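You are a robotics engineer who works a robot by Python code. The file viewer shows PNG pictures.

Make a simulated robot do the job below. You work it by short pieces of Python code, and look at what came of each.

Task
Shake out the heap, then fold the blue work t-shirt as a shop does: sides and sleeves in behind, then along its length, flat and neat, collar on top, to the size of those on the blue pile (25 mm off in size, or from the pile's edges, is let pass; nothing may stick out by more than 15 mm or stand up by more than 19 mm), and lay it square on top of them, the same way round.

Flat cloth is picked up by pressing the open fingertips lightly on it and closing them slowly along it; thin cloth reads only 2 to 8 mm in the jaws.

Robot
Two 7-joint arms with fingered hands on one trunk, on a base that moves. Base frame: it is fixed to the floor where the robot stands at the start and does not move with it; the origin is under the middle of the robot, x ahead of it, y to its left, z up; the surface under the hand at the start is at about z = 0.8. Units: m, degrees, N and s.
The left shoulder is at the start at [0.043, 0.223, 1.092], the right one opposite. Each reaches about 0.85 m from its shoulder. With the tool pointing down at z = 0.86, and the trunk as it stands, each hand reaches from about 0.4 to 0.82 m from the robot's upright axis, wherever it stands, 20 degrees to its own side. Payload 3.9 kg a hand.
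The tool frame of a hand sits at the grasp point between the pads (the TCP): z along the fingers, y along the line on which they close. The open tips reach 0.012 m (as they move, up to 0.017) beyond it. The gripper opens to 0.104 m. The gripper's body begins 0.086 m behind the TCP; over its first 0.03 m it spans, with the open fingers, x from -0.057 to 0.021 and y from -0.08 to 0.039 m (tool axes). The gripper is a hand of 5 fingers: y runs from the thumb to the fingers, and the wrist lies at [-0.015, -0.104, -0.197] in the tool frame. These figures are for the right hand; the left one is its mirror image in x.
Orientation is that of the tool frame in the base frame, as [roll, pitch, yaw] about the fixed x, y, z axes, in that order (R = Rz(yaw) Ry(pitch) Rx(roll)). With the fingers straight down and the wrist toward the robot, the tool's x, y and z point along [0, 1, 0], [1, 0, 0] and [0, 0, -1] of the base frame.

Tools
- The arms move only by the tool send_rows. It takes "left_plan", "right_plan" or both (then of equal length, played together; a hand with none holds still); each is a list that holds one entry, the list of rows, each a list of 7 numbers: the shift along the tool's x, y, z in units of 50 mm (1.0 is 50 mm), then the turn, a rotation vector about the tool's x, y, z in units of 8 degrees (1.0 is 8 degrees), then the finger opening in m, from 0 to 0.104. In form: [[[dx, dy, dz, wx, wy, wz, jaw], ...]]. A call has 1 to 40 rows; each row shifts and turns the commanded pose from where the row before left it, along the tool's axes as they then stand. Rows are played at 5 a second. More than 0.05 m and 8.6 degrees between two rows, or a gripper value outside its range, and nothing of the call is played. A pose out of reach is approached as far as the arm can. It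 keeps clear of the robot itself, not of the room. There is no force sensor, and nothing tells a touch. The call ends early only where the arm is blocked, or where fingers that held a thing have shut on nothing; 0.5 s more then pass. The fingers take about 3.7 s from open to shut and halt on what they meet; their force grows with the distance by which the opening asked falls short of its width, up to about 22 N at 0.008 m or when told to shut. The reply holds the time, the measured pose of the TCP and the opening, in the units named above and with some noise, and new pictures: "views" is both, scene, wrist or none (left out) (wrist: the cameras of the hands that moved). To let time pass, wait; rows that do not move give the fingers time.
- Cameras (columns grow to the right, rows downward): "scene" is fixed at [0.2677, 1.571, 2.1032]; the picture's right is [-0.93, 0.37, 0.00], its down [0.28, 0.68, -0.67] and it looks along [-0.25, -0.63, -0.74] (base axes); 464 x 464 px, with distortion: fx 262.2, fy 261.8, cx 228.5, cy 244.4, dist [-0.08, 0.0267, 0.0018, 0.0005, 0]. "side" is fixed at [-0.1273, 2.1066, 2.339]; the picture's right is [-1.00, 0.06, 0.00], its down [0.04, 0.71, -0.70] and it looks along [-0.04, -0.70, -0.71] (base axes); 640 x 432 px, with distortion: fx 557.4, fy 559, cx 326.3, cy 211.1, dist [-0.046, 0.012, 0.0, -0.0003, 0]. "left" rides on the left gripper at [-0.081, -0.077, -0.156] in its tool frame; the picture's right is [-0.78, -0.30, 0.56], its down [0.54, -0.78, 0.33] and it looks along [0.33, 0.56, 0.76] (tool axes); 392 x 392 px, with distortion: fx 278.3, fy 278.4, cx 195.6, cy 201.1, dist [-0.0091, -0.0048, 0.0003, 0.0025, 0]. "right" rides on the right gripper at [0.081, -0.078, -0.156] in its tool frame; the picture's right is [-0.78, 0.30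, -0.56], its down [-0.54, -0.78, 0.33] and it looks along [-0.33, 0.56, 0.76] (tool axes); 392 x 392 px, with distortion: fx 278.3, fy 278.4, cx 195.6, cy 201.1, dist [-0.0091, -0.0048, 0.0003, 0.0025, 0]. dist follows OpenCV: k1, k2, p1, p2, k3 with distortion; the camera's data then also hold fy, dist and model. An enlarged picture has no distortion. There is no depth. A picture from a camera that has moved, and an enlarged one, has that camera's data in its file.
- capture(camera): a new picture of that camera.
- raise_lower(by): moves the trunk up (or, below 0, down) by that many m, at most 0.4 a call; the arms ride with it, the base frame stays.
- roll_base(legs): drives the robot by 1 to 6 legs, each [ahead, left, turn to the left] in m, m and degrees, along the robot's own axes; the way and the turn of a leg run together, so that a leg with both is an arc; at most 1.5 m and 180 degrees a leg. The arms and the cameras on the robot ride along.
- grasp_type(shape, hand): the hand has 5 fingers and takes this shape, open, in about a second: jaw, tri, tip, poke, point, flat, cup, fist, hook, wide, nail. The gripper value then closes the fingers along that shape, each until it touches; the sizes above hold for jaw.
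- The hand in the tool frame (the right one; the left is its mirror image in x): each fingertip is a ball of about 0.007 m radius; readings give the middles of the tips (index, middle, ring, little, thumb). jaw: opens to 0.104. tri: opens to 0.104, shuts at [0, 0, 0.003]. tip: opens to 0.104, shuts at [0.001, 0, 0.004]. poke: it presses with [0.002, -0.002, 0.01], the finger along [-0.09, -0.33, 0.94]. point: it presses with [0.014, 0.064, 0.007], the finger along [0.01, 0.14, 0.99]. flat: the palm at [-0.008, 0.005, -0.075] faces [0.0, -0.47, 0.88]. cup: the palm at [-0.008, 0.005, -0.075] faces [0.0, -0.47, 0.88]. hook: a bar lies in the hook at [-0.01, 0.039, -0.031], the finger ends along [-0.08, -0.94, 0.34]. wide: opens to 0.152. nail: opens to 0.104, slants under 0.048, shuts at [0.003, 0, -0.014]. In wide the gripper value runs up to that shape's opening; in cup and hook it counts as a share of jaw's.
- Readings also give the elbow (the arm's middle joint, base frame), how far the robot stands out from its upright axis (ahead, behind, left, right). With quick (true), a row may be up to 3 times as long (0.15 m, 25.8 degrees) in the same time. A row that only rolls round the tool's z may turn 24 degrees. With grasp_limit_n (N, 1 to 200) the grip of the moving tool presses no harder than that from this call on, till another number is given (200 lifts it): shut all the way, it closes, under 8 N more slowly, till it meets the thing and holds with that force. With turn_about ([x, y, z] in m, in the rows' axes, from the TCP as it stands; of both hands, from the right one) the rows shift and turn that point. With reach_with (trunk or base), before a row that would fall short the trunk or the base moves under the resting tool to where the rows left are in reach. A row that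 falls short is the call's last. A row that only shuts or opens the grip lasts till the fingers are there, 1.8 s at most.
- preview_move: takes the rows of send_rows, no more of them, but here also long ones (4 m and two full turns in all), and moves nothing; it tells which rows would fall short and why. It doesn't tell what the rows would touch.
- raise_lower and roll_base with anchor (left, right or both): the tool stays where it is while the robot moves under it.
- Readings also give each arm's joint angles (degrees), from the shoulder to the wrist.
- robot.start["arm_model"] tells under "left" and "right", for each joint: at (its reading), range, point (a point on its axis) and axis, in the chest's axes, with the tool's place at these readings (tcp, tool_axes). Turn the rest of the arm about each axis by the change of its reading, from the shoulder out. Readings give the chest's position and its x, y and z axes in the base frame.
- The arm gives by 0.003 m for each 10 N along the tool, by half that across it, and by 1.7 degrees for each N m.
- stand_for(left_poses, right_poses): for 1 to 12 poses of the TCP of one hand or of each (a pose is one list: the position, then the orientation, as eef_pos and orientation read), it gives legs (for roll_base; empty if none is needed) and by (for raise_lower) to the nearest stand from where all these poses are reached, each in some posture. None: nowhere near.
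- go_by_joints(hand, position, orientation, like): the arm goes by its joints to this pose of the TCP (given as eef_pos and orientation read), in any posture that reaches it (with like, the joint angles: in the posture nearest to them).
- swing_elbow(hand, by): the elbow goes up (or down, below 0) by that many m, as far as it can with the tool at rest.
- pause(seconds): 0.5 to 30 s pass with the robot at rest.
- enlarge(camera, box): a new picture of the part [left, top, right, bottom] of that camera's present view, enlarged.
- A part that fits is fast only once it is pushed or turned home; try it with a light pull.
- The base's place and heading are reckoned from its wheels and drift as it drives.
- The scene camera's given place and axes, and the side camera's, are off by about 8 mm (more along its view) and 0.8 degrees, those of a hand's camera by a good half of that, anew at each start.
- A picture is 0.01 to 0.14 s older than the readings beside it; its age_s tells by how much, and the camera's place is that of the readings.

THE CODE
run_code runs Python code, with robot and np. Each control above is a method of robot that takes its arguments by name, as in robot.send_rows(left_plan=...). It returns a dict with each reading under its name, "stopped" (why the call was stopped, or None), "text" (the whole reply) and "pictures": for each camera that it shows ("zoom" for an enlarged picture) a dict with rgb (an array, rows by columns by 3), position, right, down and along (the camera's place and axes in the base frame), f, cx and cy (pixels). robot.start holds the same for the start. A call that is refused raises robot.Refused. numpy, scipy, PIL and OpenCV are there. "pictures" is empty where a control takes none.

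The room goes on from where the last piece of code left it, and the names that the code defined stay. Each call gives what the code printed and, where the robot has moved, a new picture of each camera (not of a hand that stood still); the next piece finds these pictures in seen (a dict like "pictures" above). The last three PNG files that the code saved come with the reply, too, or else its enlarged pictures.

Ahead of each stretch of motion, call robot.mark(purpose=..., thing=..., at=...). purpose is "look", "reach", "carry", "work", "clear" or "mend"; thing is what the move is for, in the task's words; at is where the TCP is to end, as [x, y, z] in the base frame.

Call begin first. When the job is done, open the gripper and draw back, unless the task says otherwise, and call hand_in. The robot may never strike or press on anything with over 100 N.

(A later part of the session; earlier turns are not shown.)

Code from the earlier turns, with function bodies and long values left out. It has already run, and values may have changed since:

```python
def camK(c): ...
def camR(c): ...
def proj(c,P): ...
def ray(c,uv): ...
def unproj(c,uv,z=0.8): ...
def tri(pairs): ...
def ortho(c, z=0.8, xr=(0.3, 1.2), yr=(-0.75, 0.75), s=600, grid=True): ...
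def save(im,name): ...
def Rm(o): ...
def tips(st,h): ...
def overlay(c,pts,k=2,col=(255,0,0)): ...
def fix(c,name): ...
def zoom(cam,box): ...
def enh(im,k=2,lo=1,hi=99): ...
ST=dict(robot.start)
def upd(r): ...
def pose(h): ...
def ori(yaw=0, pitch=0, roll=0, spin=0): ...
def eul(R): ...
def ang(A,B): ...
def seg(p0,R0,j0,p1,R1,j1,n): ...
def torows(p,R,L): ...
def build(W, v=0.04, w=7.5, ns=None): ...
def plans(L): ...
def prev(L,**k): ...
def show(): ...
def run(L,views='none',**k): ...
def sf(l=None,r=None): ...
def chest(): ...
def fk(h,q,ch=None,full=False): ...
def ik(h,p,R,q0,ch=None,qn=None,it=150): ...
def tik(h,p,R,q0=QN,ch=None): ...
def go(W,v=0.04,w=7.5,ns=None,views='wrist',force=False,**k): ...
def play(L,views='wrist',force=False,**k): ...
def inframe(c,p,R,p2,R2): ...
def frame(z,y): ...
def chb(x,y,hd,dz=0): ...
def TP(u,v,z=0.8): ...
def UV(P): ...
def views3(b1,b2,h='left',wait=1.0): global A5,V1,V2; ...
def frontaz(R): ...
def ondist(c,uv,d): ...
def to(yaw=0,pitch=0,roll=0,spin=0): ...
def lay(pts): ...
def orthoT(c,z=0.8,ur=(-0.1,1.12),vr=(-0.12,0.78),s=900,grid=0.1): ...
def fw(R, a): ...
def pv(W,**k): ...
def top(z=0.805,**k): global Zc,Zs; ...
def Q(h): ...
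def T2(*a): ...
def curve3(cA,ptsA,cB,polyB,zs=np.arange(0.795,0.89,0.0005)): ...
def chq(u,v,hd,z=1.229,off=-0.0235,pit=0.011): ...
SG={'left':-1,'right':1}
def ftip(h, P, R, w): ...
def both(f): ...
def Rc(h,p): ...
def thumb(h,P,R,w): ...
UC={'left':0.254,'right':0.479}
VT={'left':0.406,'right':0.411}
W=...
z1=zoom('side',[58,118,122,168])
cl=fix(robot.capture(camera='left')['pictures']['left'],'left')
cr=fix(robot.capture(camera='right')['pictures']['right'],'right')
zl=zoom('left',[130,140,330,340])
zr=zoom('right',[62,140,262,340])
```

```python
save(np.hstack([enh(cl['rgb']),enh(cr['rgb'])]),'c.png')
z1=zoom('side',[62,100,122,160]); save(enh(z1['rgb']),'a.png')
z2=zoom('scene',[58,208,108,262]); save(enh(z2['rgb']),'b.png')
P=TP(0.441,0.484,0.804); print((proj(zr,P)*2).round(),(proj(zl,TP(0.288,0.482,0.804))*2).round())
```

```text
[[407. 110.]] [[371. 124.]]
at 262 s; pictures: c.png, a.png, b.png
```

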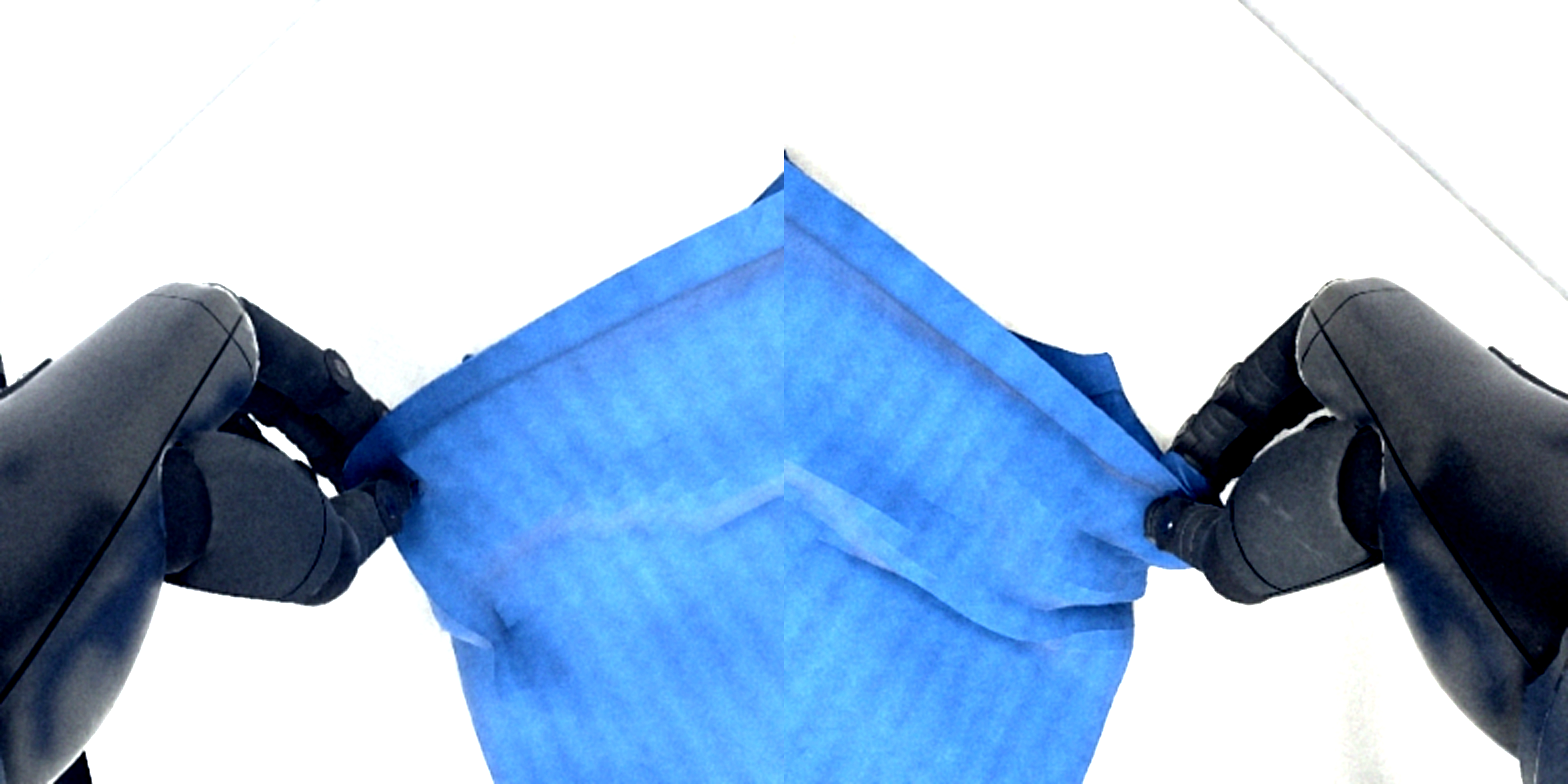

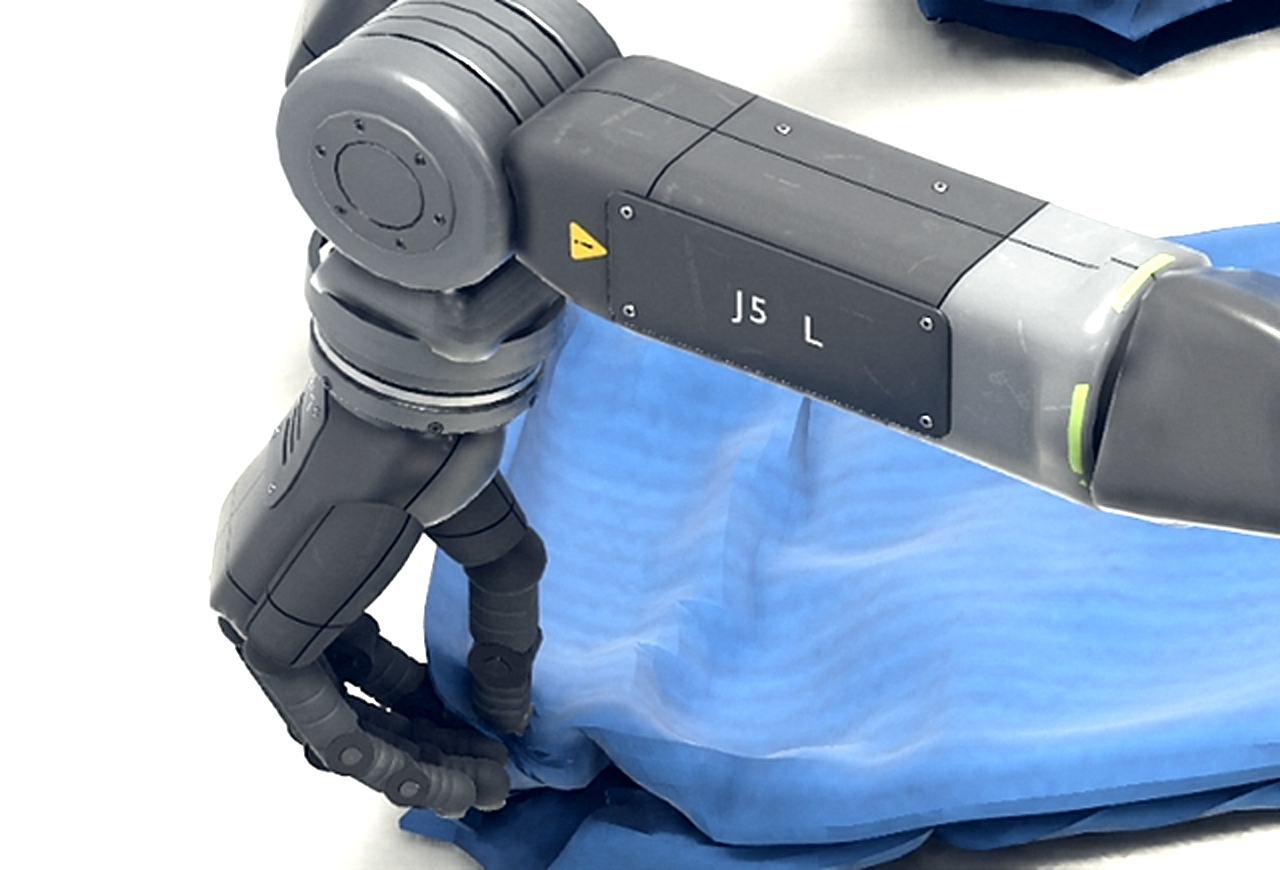

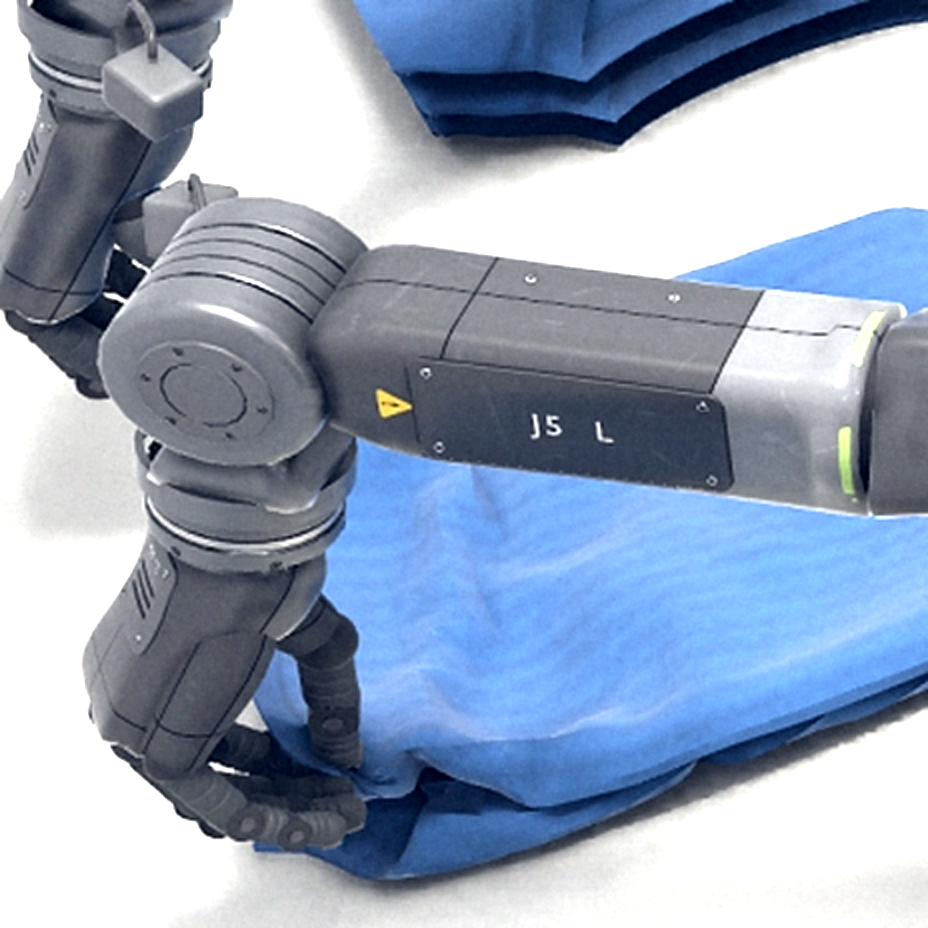

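```python
robot.mark(purpose='mend',thing='blue work t-shirt: lay the hem half again',at=TP(0.479,0.40,0.915).tolist())
r=go(both(lambda h:[(TP(UC[h],0.402,0.915),Rc(h,-8),0)]),v=0.02,views='none')
cl=fix(robot.capture(camera='left')['pictures']['left'],'left'); cr=fix(robot.capture(camera='right')['pictures']['right'],'right')
save(np.hstack([enh(cl['rgb']),enh(cr['rgb'])]),'c.png')
z1=zoom('side',[62,100,152,170]); save(enh(z1['rgb']),'a.png')
z2=zoom('scene',[58,208,118,268]); save(enh(z2['rgb']),'b.png')
```

```text
left [0.7765, 0.2319, 0.9151] [-171.8, 4.4, 100.2] w 0.0066 elb [0.432, 0.361, 1.024] q [47.6, 15.3, -36.8, 82.0, 25.8, -86.4, 34.8]
right [0.8157, 0.0114, 0.9144] [-172.1, -4.1, 100.1] w 0.0015 elb [0.539, -0.235, 1.032] q [49.4, 17.3, -40.6, 81.9, 28.6, -84.7, 36.6]
t 263.7 base [0.2268, 0.023, 9.9] chest [0.2051, 0.0191, 1.2292] [0.9852, 0.1708, -0.0119] trunk [-0.343, 0.048] stopped None
at 265 s; pictures: scene, right, left, side, c.png, a.png, b.png
```

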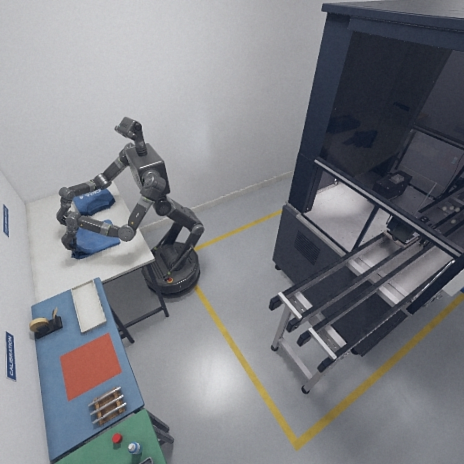

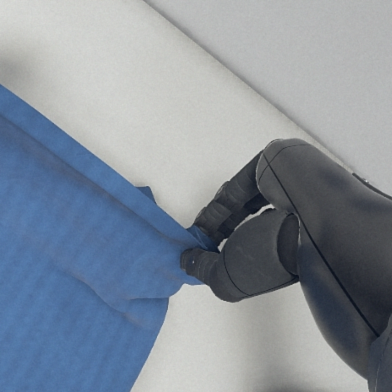

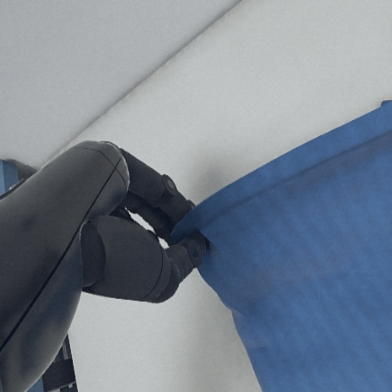

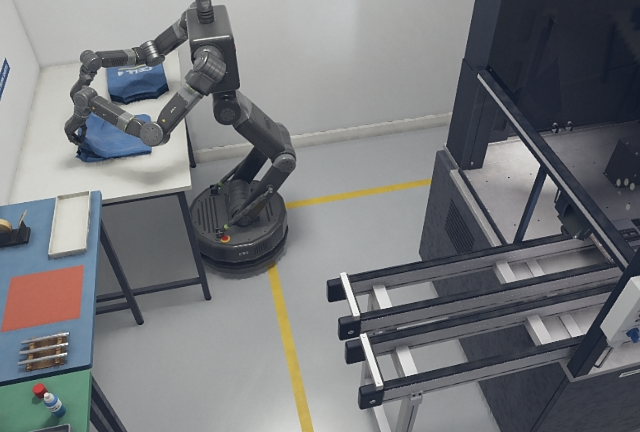

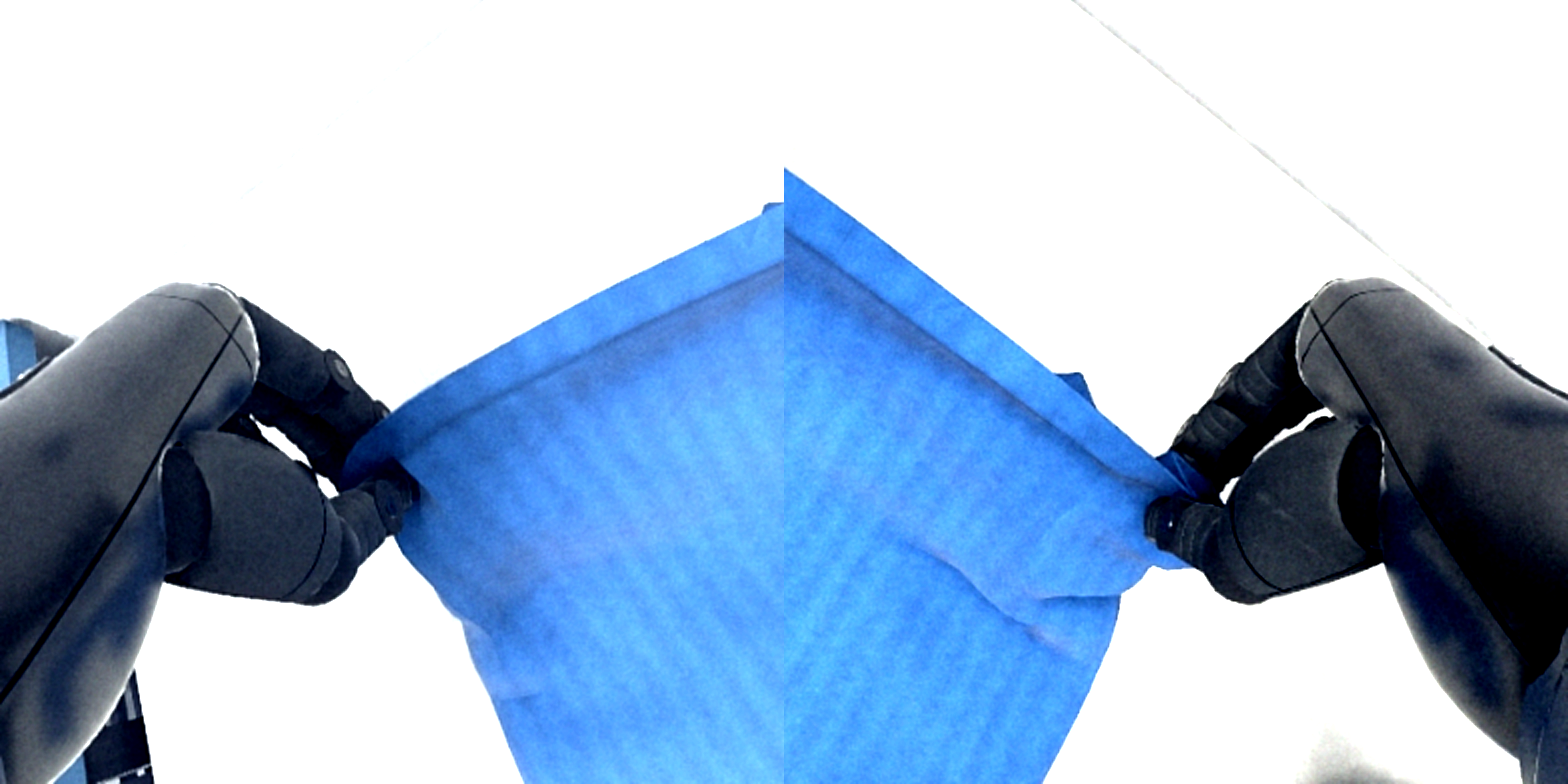

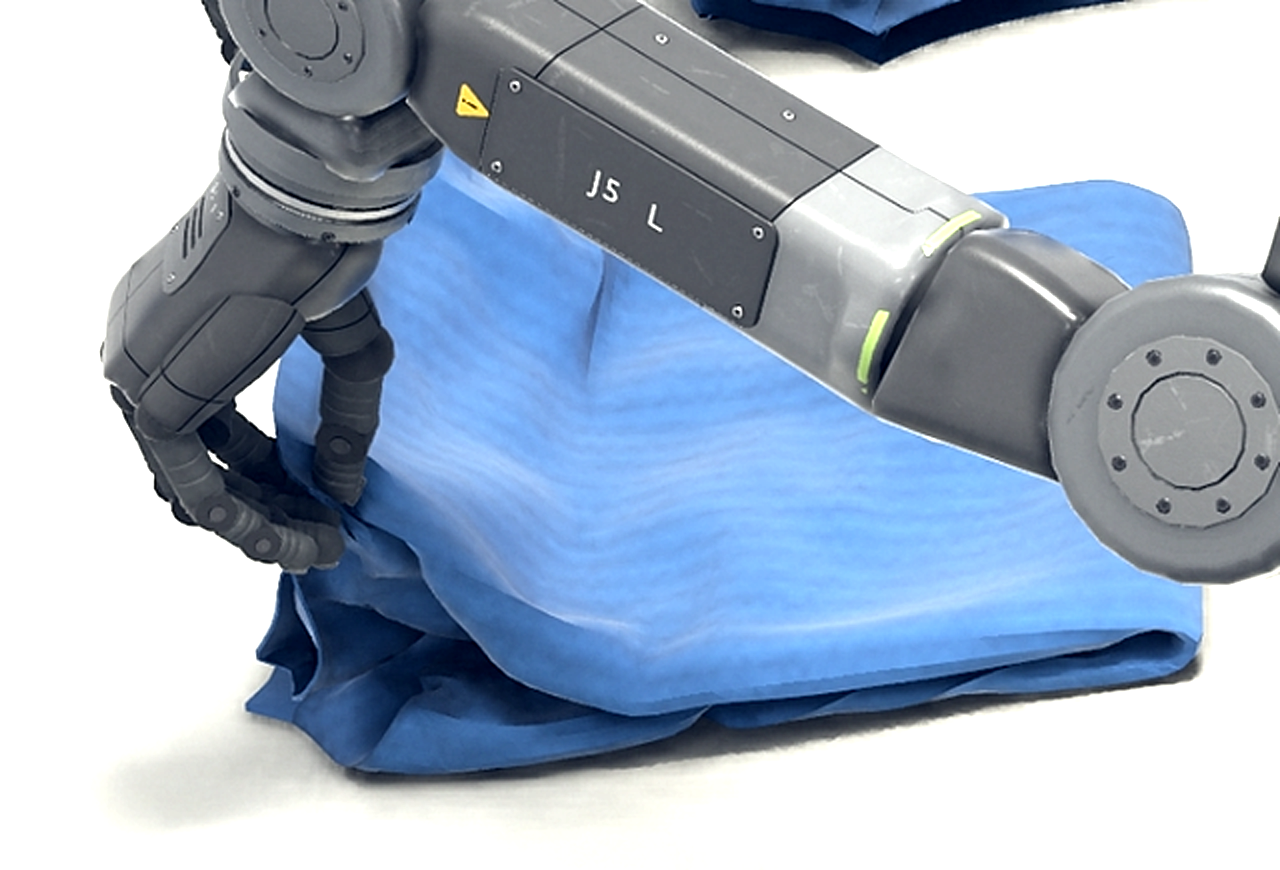

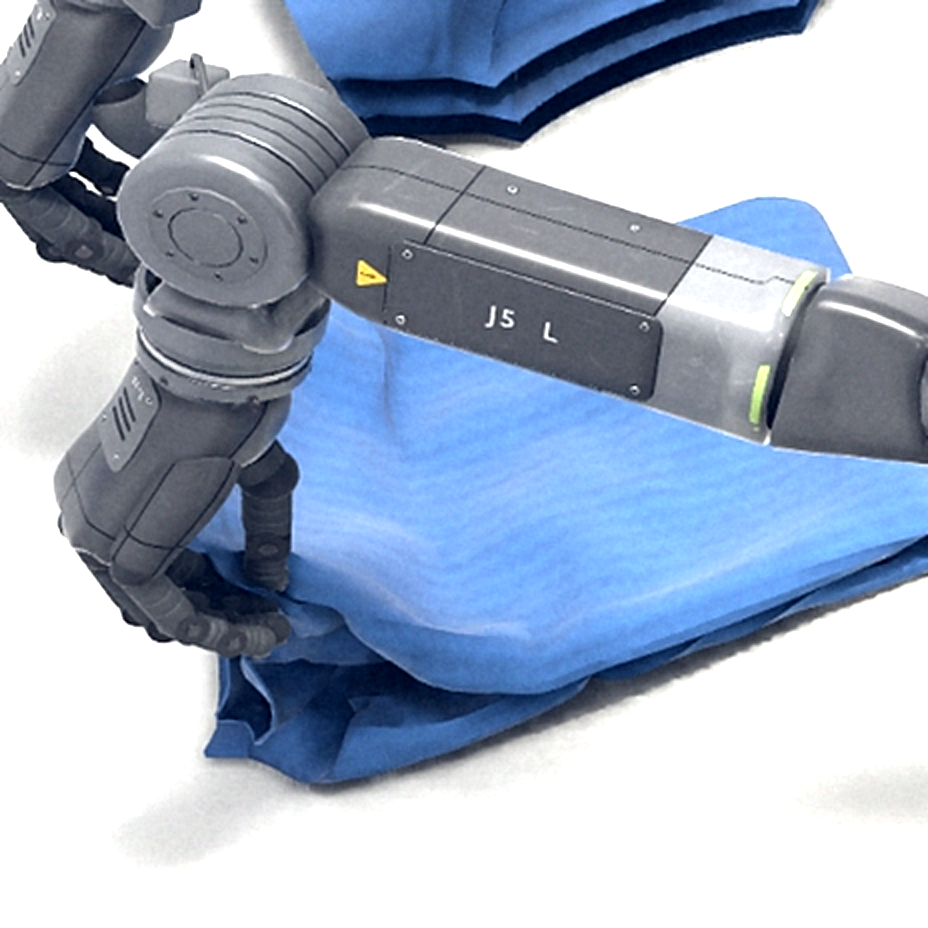

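```python
T2((cl,(767,203)),(cr,(1083-784,373)))
print(UV(unproj(cr,np.array([1083-784,373])/2,0.804)).round(3), UV(unproj(cl,np.array([767,203])/2,0.804)).round(3))
print(UV(unproj(z1,np.array([[246,708],[350,770],[1200,670]])/2,0.804)).round(3))
```

```text
[0.442 0.472 0.811] [array([-0.6, -0.9]), array([-0.6,  0.8])]
[[0.443 0.477 0.804]] [[0.445 0.474 0.804]]
[[0.287 0.471 0.804]
 [0.244 0.433 0.804]
 [0.23  0.148 0.804]]
at 265 s; pictures: none, as the robot has not moved
```

```python
UH={'left':0.252,'right':0.481}
W=both(lambda h:[(TP(UH[h],0.335,1.005),to(6*SG[h],0,3*SG[h]),0),(TP(UH[h],0.25,1.07),to(14*SG[h],3,0),0),(TP(UH[h],0.20,1.085),to(20*SG[h],3,0),0)])
robot.mark(purpose='mend',thing='blue work t-shirt: lay the hem half again',at=TP(0.481,0.03,1.085).tolist())
r=go(W,v=0.04,views='none')
if r:
    r=upd(robot.roll_base(legs=[[-0.17,0,0]])); show()
print(UV(np.array([*ST['robot x, y, heading'][:2],0])).round(3), UV(pose('left')[0]).round(3), UV(pose('right')[0]).round(3))
top(ur=(-0.1,0.8),vr=(-0.1,0.72),s=850)
```

```text
left [0.5765, 0.1998, 1.0839] [177.1, -0.3, 80.2] w 0.0064 elb [0.403, 0.472, 1.102] q [58.8, 37.8, -43.1, 137.7, 52.1, -105.6, 52.7]
right [0.6174, -0.0254, 1.0853] [177.1, 0.1, 120.1] w 0.0013 elb [0.544, -0.35, 1.115] q [61.2, 39.9, -45.6, 137.2, 54.0, -102.6, 53.6]
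t 267.0 base [0.2268, 0.023, 9.9] chest [0.2037, 0.0191, 1.2298] [0.9853, 0.1707, -0.0106] trunk [-0.343, 0.048] stopped None
left [0.4101, 0.171, 1.0848] [177.0, -0.3, 80.2] w 0.0064 elb [0.238, 0.4439, 1.102] q [58.8, 37.7, -43.1, 137.7, 52.1, -105.6, 52.7]
right [0.4506, -0.0542, 1.0859] [177.0, 0.1, 120.1] w 0.0013 elb [0.379, -0.379, 1.114] q [61.2, 39.9, -45.5, 137.3, 54.0, -102.6, 53.6]
t 269.0 base [0.063, -0.0013, 10.0] chest [0.037, -0.0094, 1.2299] [0.9854, 0.1701, -0.009] trunk [-0.344, 0.047] stopped None
[[ 0.359 -0.341  0.   ]] [[0.25  0.03  1.085]] [[0.479 0.031 1.086]]
at 269 s; pictures: scene, right, left, side, a.png, b.png
```

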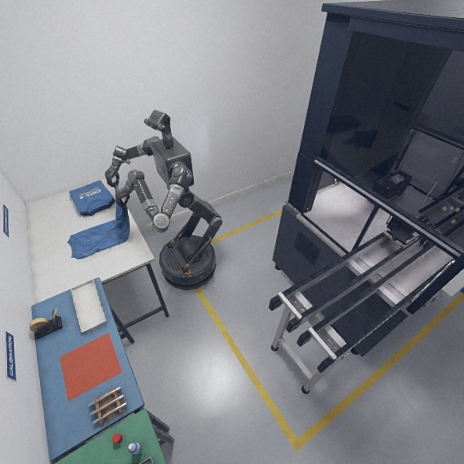

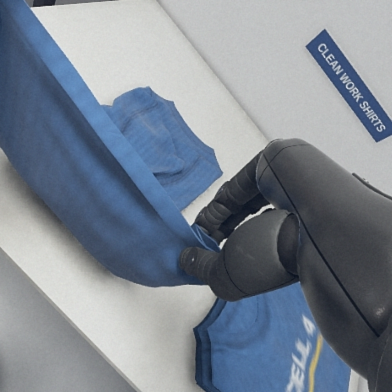

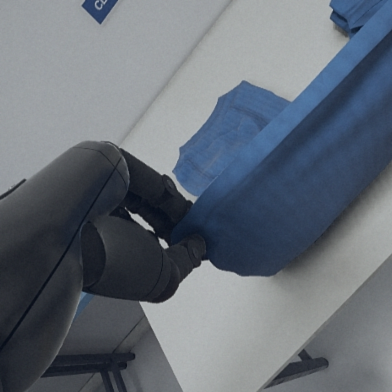

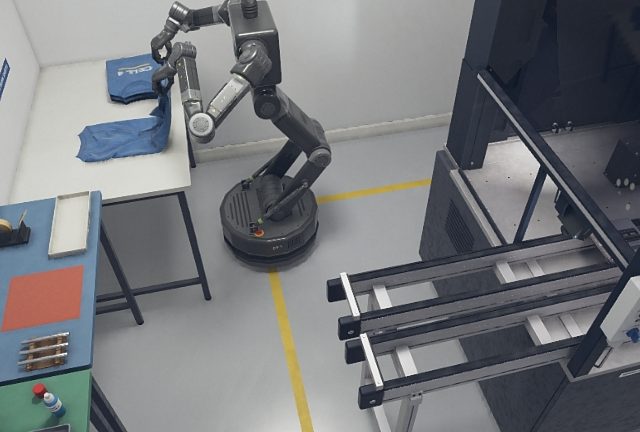

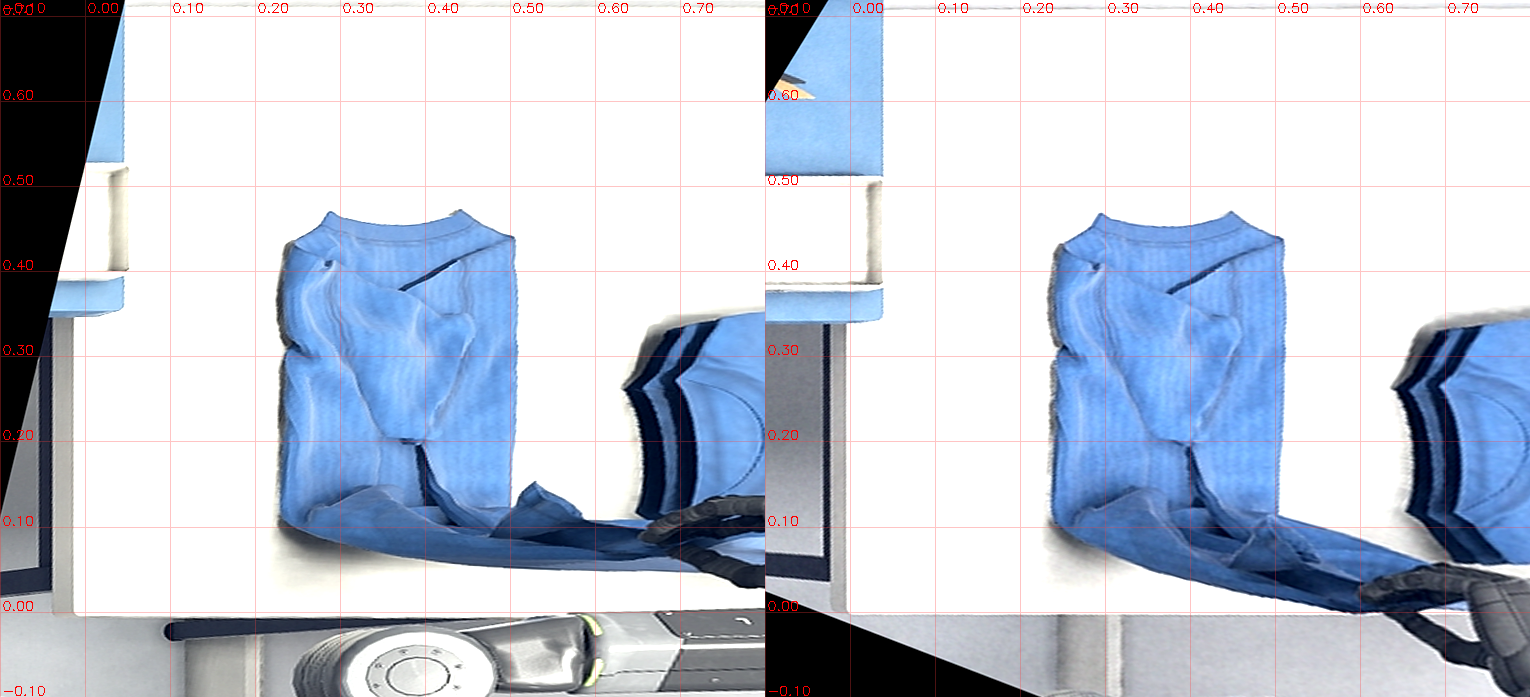

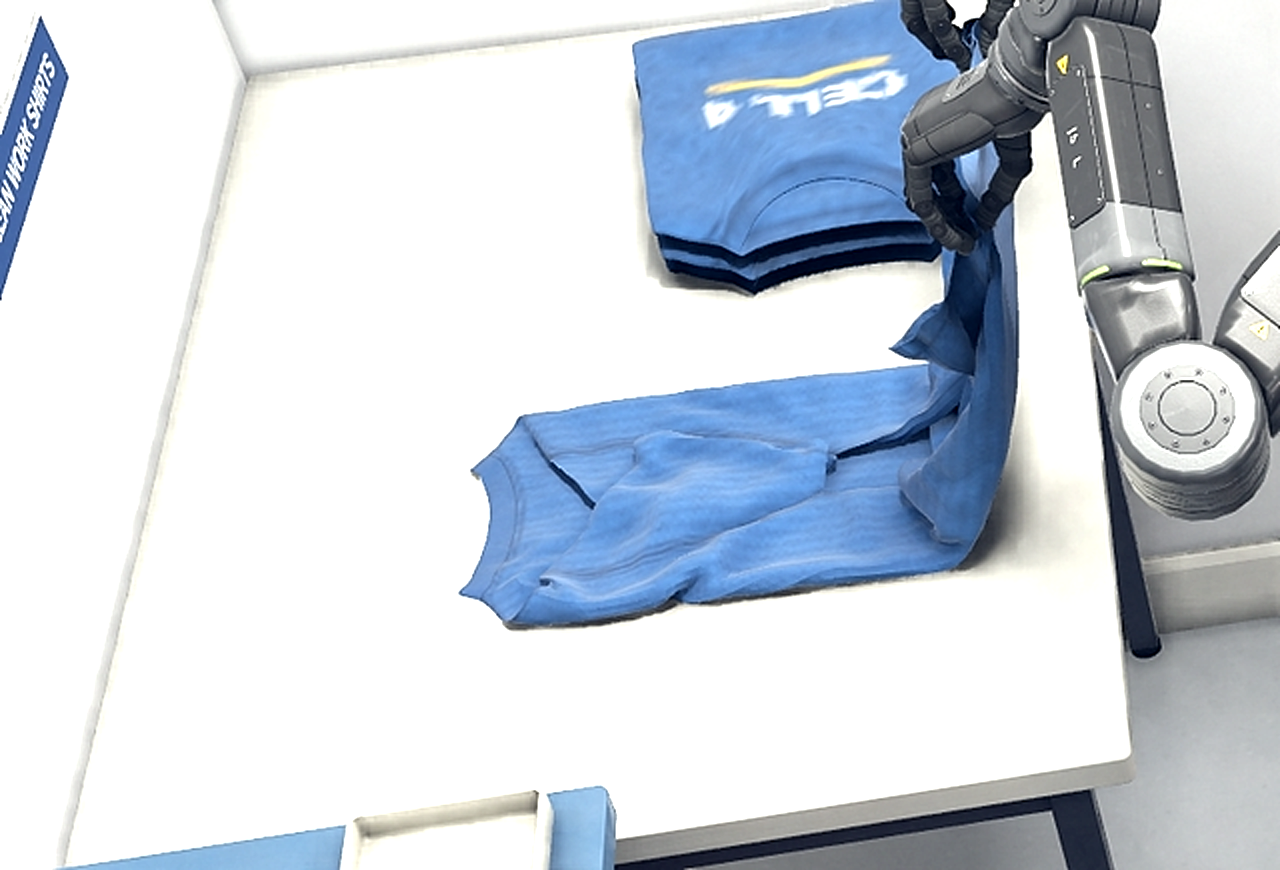

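```python
z1=zoom('side',[115,75,195,165]); save(enh(z1['rgb']),'a.png')
z2=zoom('scene',[95,185,155,250]); save(enh(z2['rgb']),'b.png')
zl=zoom('left',[140,80,392,332]); zr=zoom('right',[0,80,252,332]); save(np.hstack([enh(zl['rgb']),enh(zr['rgb'])]),'c.png')
```

```text
at 270 s; pictures: a.png, b.png, c.png
```

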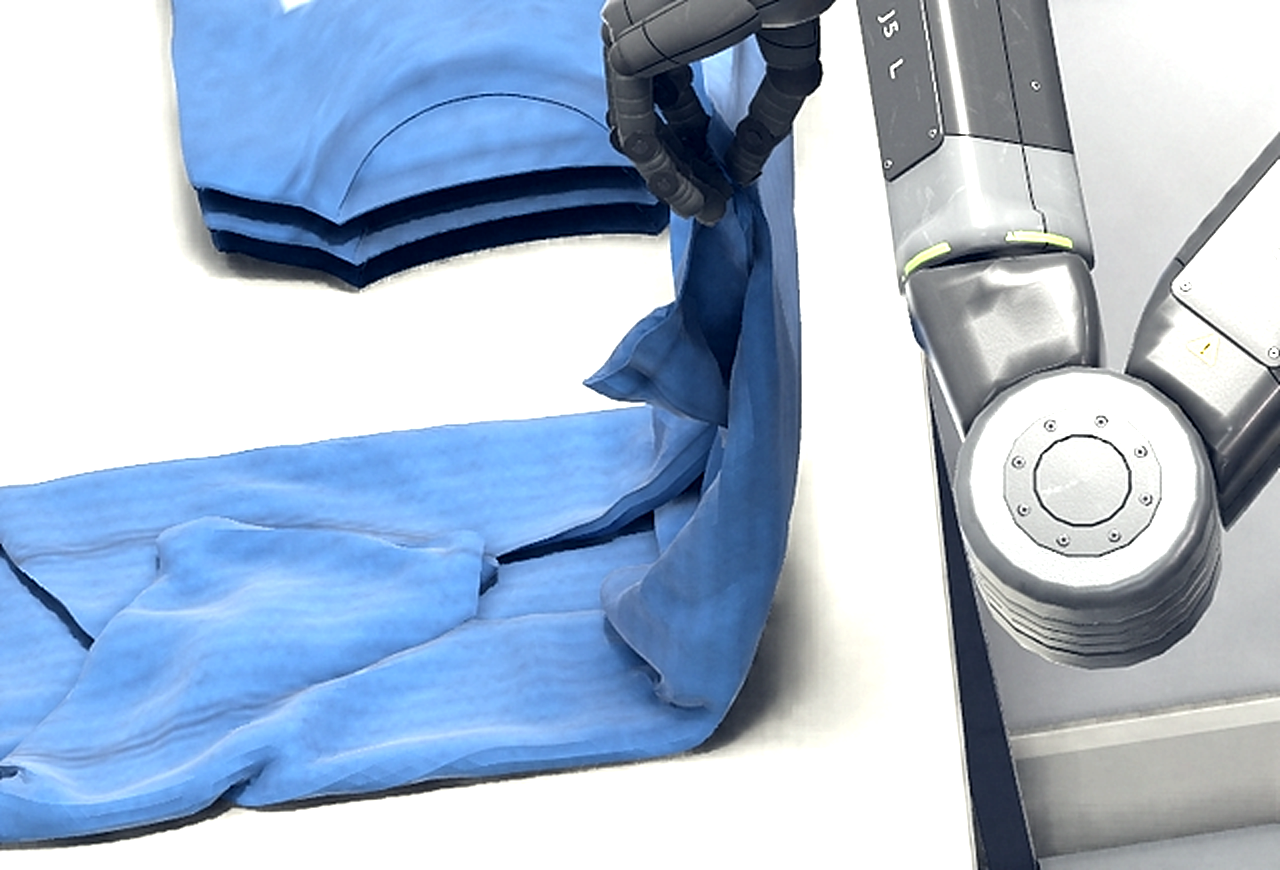

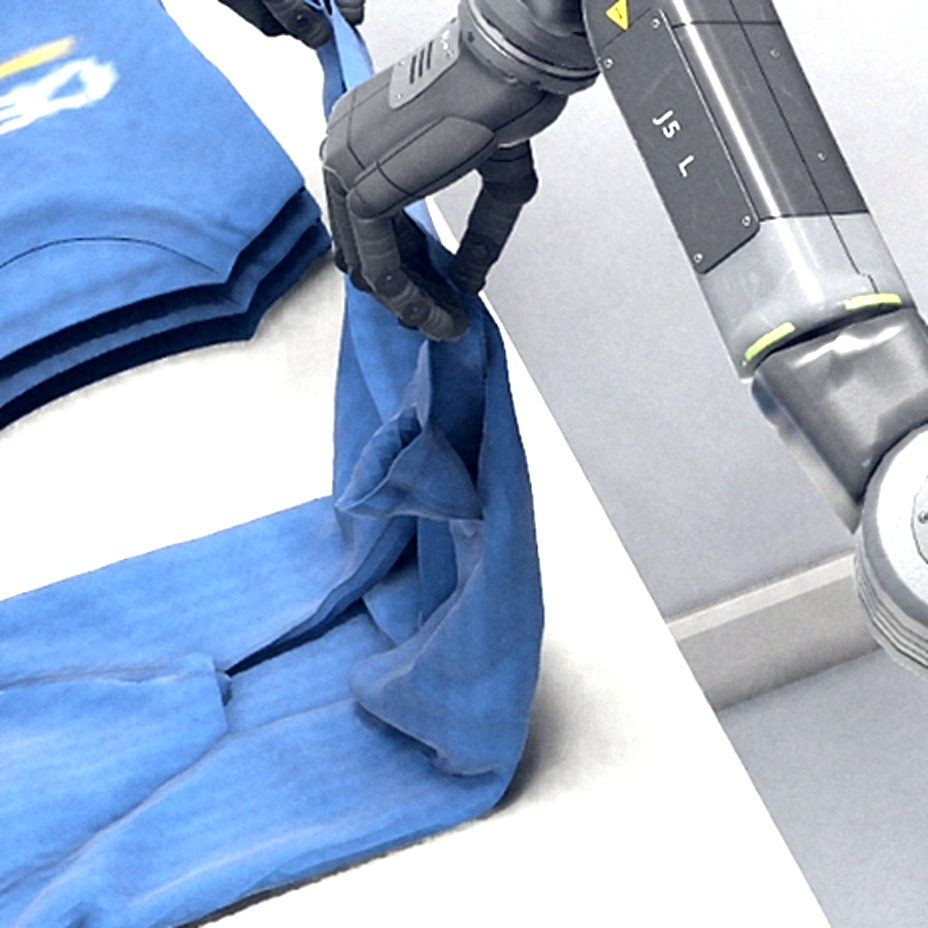

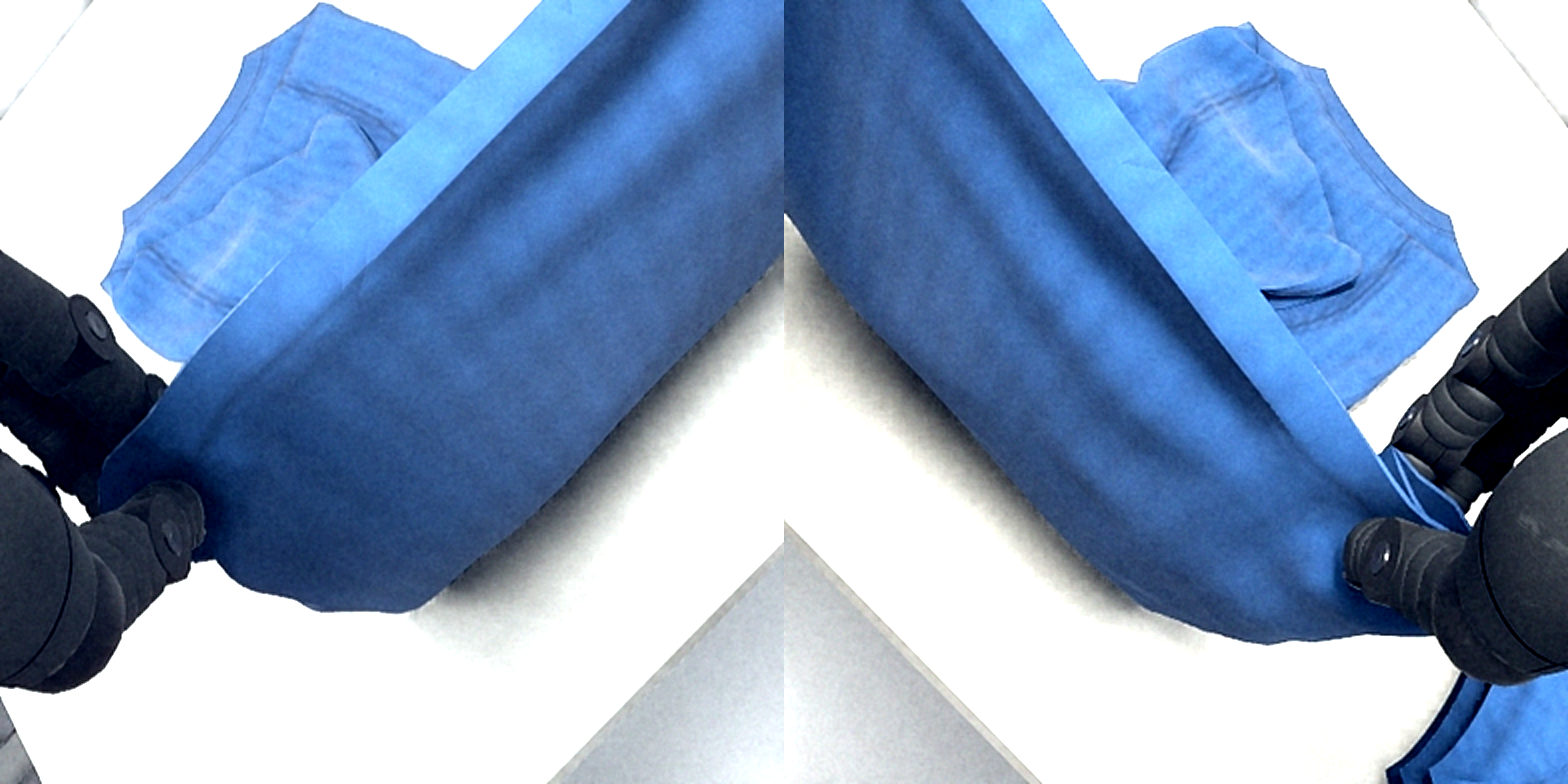

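```python
robot.mark(purpose='mend',thing='blue work t-shirt: lay the hem end back to reset the left flap',at=TP(0.481,0.02,0.826).tolist())
r=upd(robot.roll_base(legs=[[-0.15,0,0]],anchor='both')); show()
print(UV(np.array([*ST['robot x, y, heading'][:2],0])).round(3), UV(pose('left')[0]).round(3), UV(pose('right')[0]).round(3))
W=both(lambda h:[(TP(UH[h],0.11,1.07),to(14*SG[h],3),0),(TP(UH[h],0.19,1.0),to(12*SG[h],3),0),(TP(UH[h],0.175,0.965),to(12*SG[h],12),0),(TP(UH[h],0.10,0.905),to(14*SG[h],28),0),(TP(UH[h],0.045,0.855),to(15*SG[h],40),0)])
r=go(W,v=0.035,views='none')
top(ur=(-0.1,0.8),vr=(-0.1,0.72),s=850)
```

```text
left [0.4146, 0.1726, 1.0842] [177.1, -0.2, 80.1] w 0.0064 elb [0.128, 0.393, 1.115] q [64.2, 31.2, -45.5, 106.2, 48.2, -91.3, 33.4]
right [0.4552, -0.0528, 1.0852] [177.1, 0.0, 120.0] w 0.0013 elb [0.258, -0.363, 1.125] q [66.0, 32.5, -47.8, 105.6, 50.4, -89.2, 33.9]
t 274.1 base [-0.0787, -0.0279, 9.7] chest [-0.1052, -0.0329, 1.2299] [0.9855, 0.1694, -0.0111] trunk [-0.344, 0.047] stopped None
[[ 0.36  -0.485  0.   ]] [[0.249 0.035 1.084]] [[0.478 0.035 1.085]]
left [0.4247, 0.1719, 0.8549] [140.0, -0.1, 85.2] w 0.0064 elb [-0.049, 0.345, 0.945] q [13.6, 27.6, -39.4, 100.1, -28.1, -29.0, 59.9]
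right [0.4648, -0.0535, 0.8549] [139.9, -0.2, 115.1] w 0.0 elb [0.075, -0.375, 0.947] q [13.7, 28.5, -39.0, 99.8, -26.6, -27.5, 59.3]
t 278.0 base [-0.0787, -0.0279, 9.7] chest [-0.1066, -0.0331, 1.2295] [0.9855, 0.1694, -0.0101] trunk [-0.344, 0.047] stopped None
at 278 s; pictures: scene, right, left, side, a.png, b.png
```

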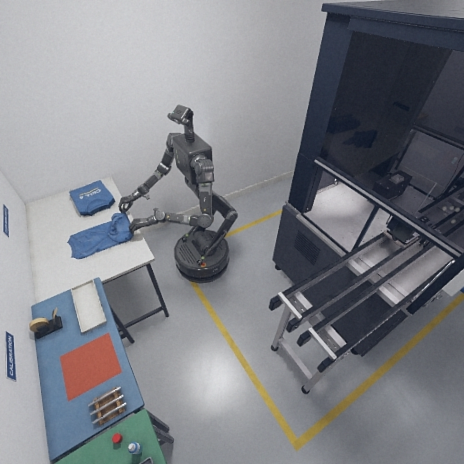

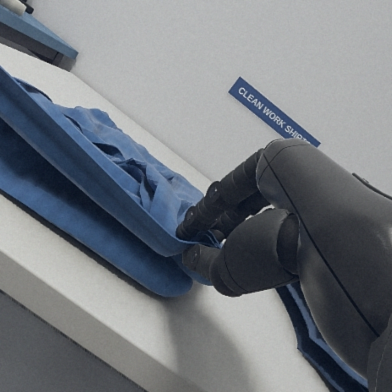

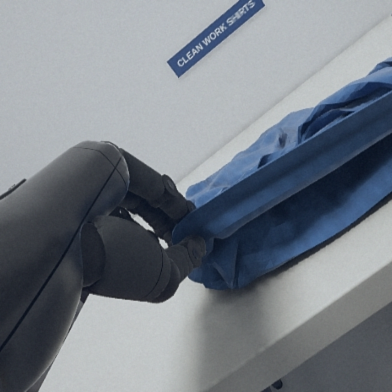

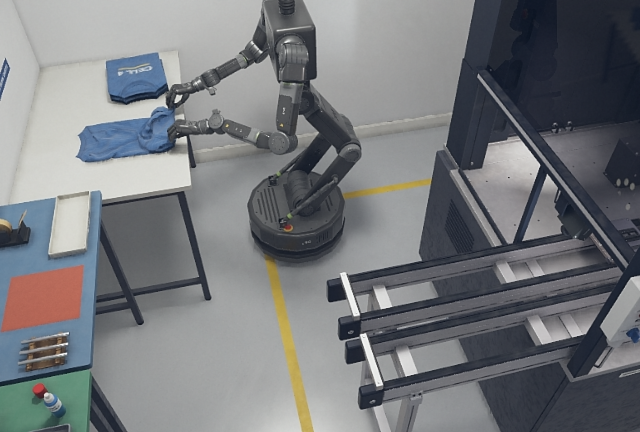

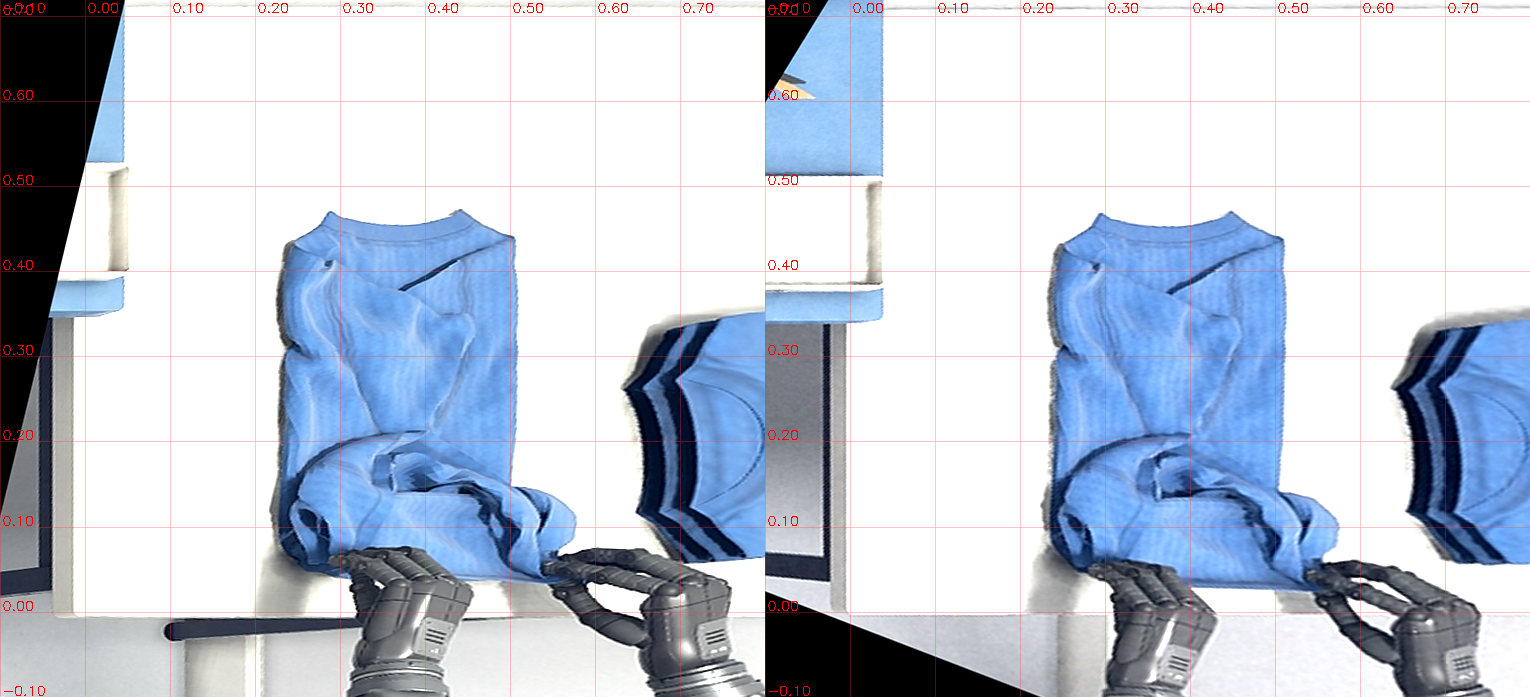

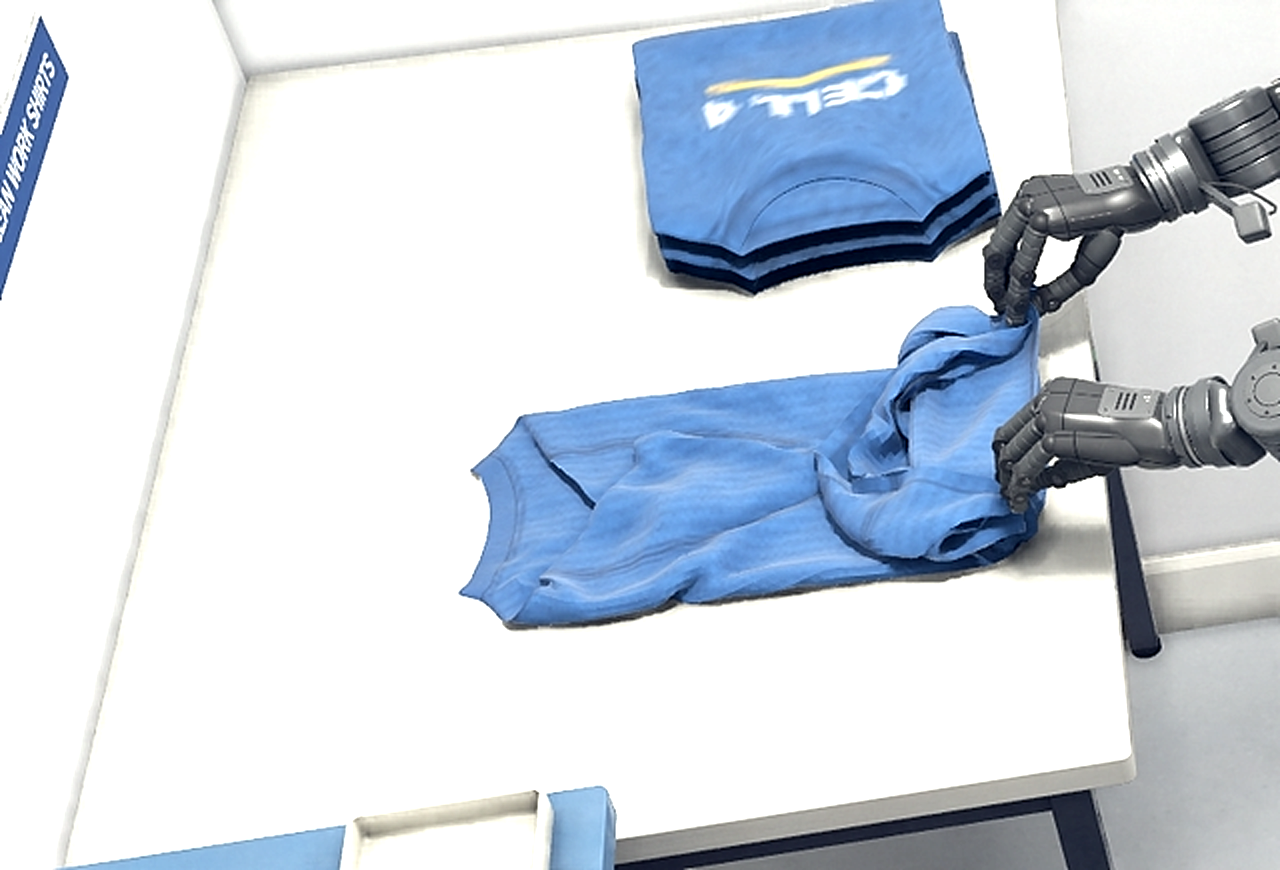

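```python
z1=zoom('side',[118,95,193,160]); save(enh(z1['rgb']),'a.png')
z2=zoom('scene',[95,200,145,252]); save(enh(z2['rgb']),'b.png')
zl=zoom('left',[150,60,392,302]); zr=zoom('right',[0,70,242,312]); save(np.hstack([enh(zl['rgb']),enh(zr['rgb'])]),'c.png')
```

```text
at 283 s; pictures: a.png, b.png, c.png
```

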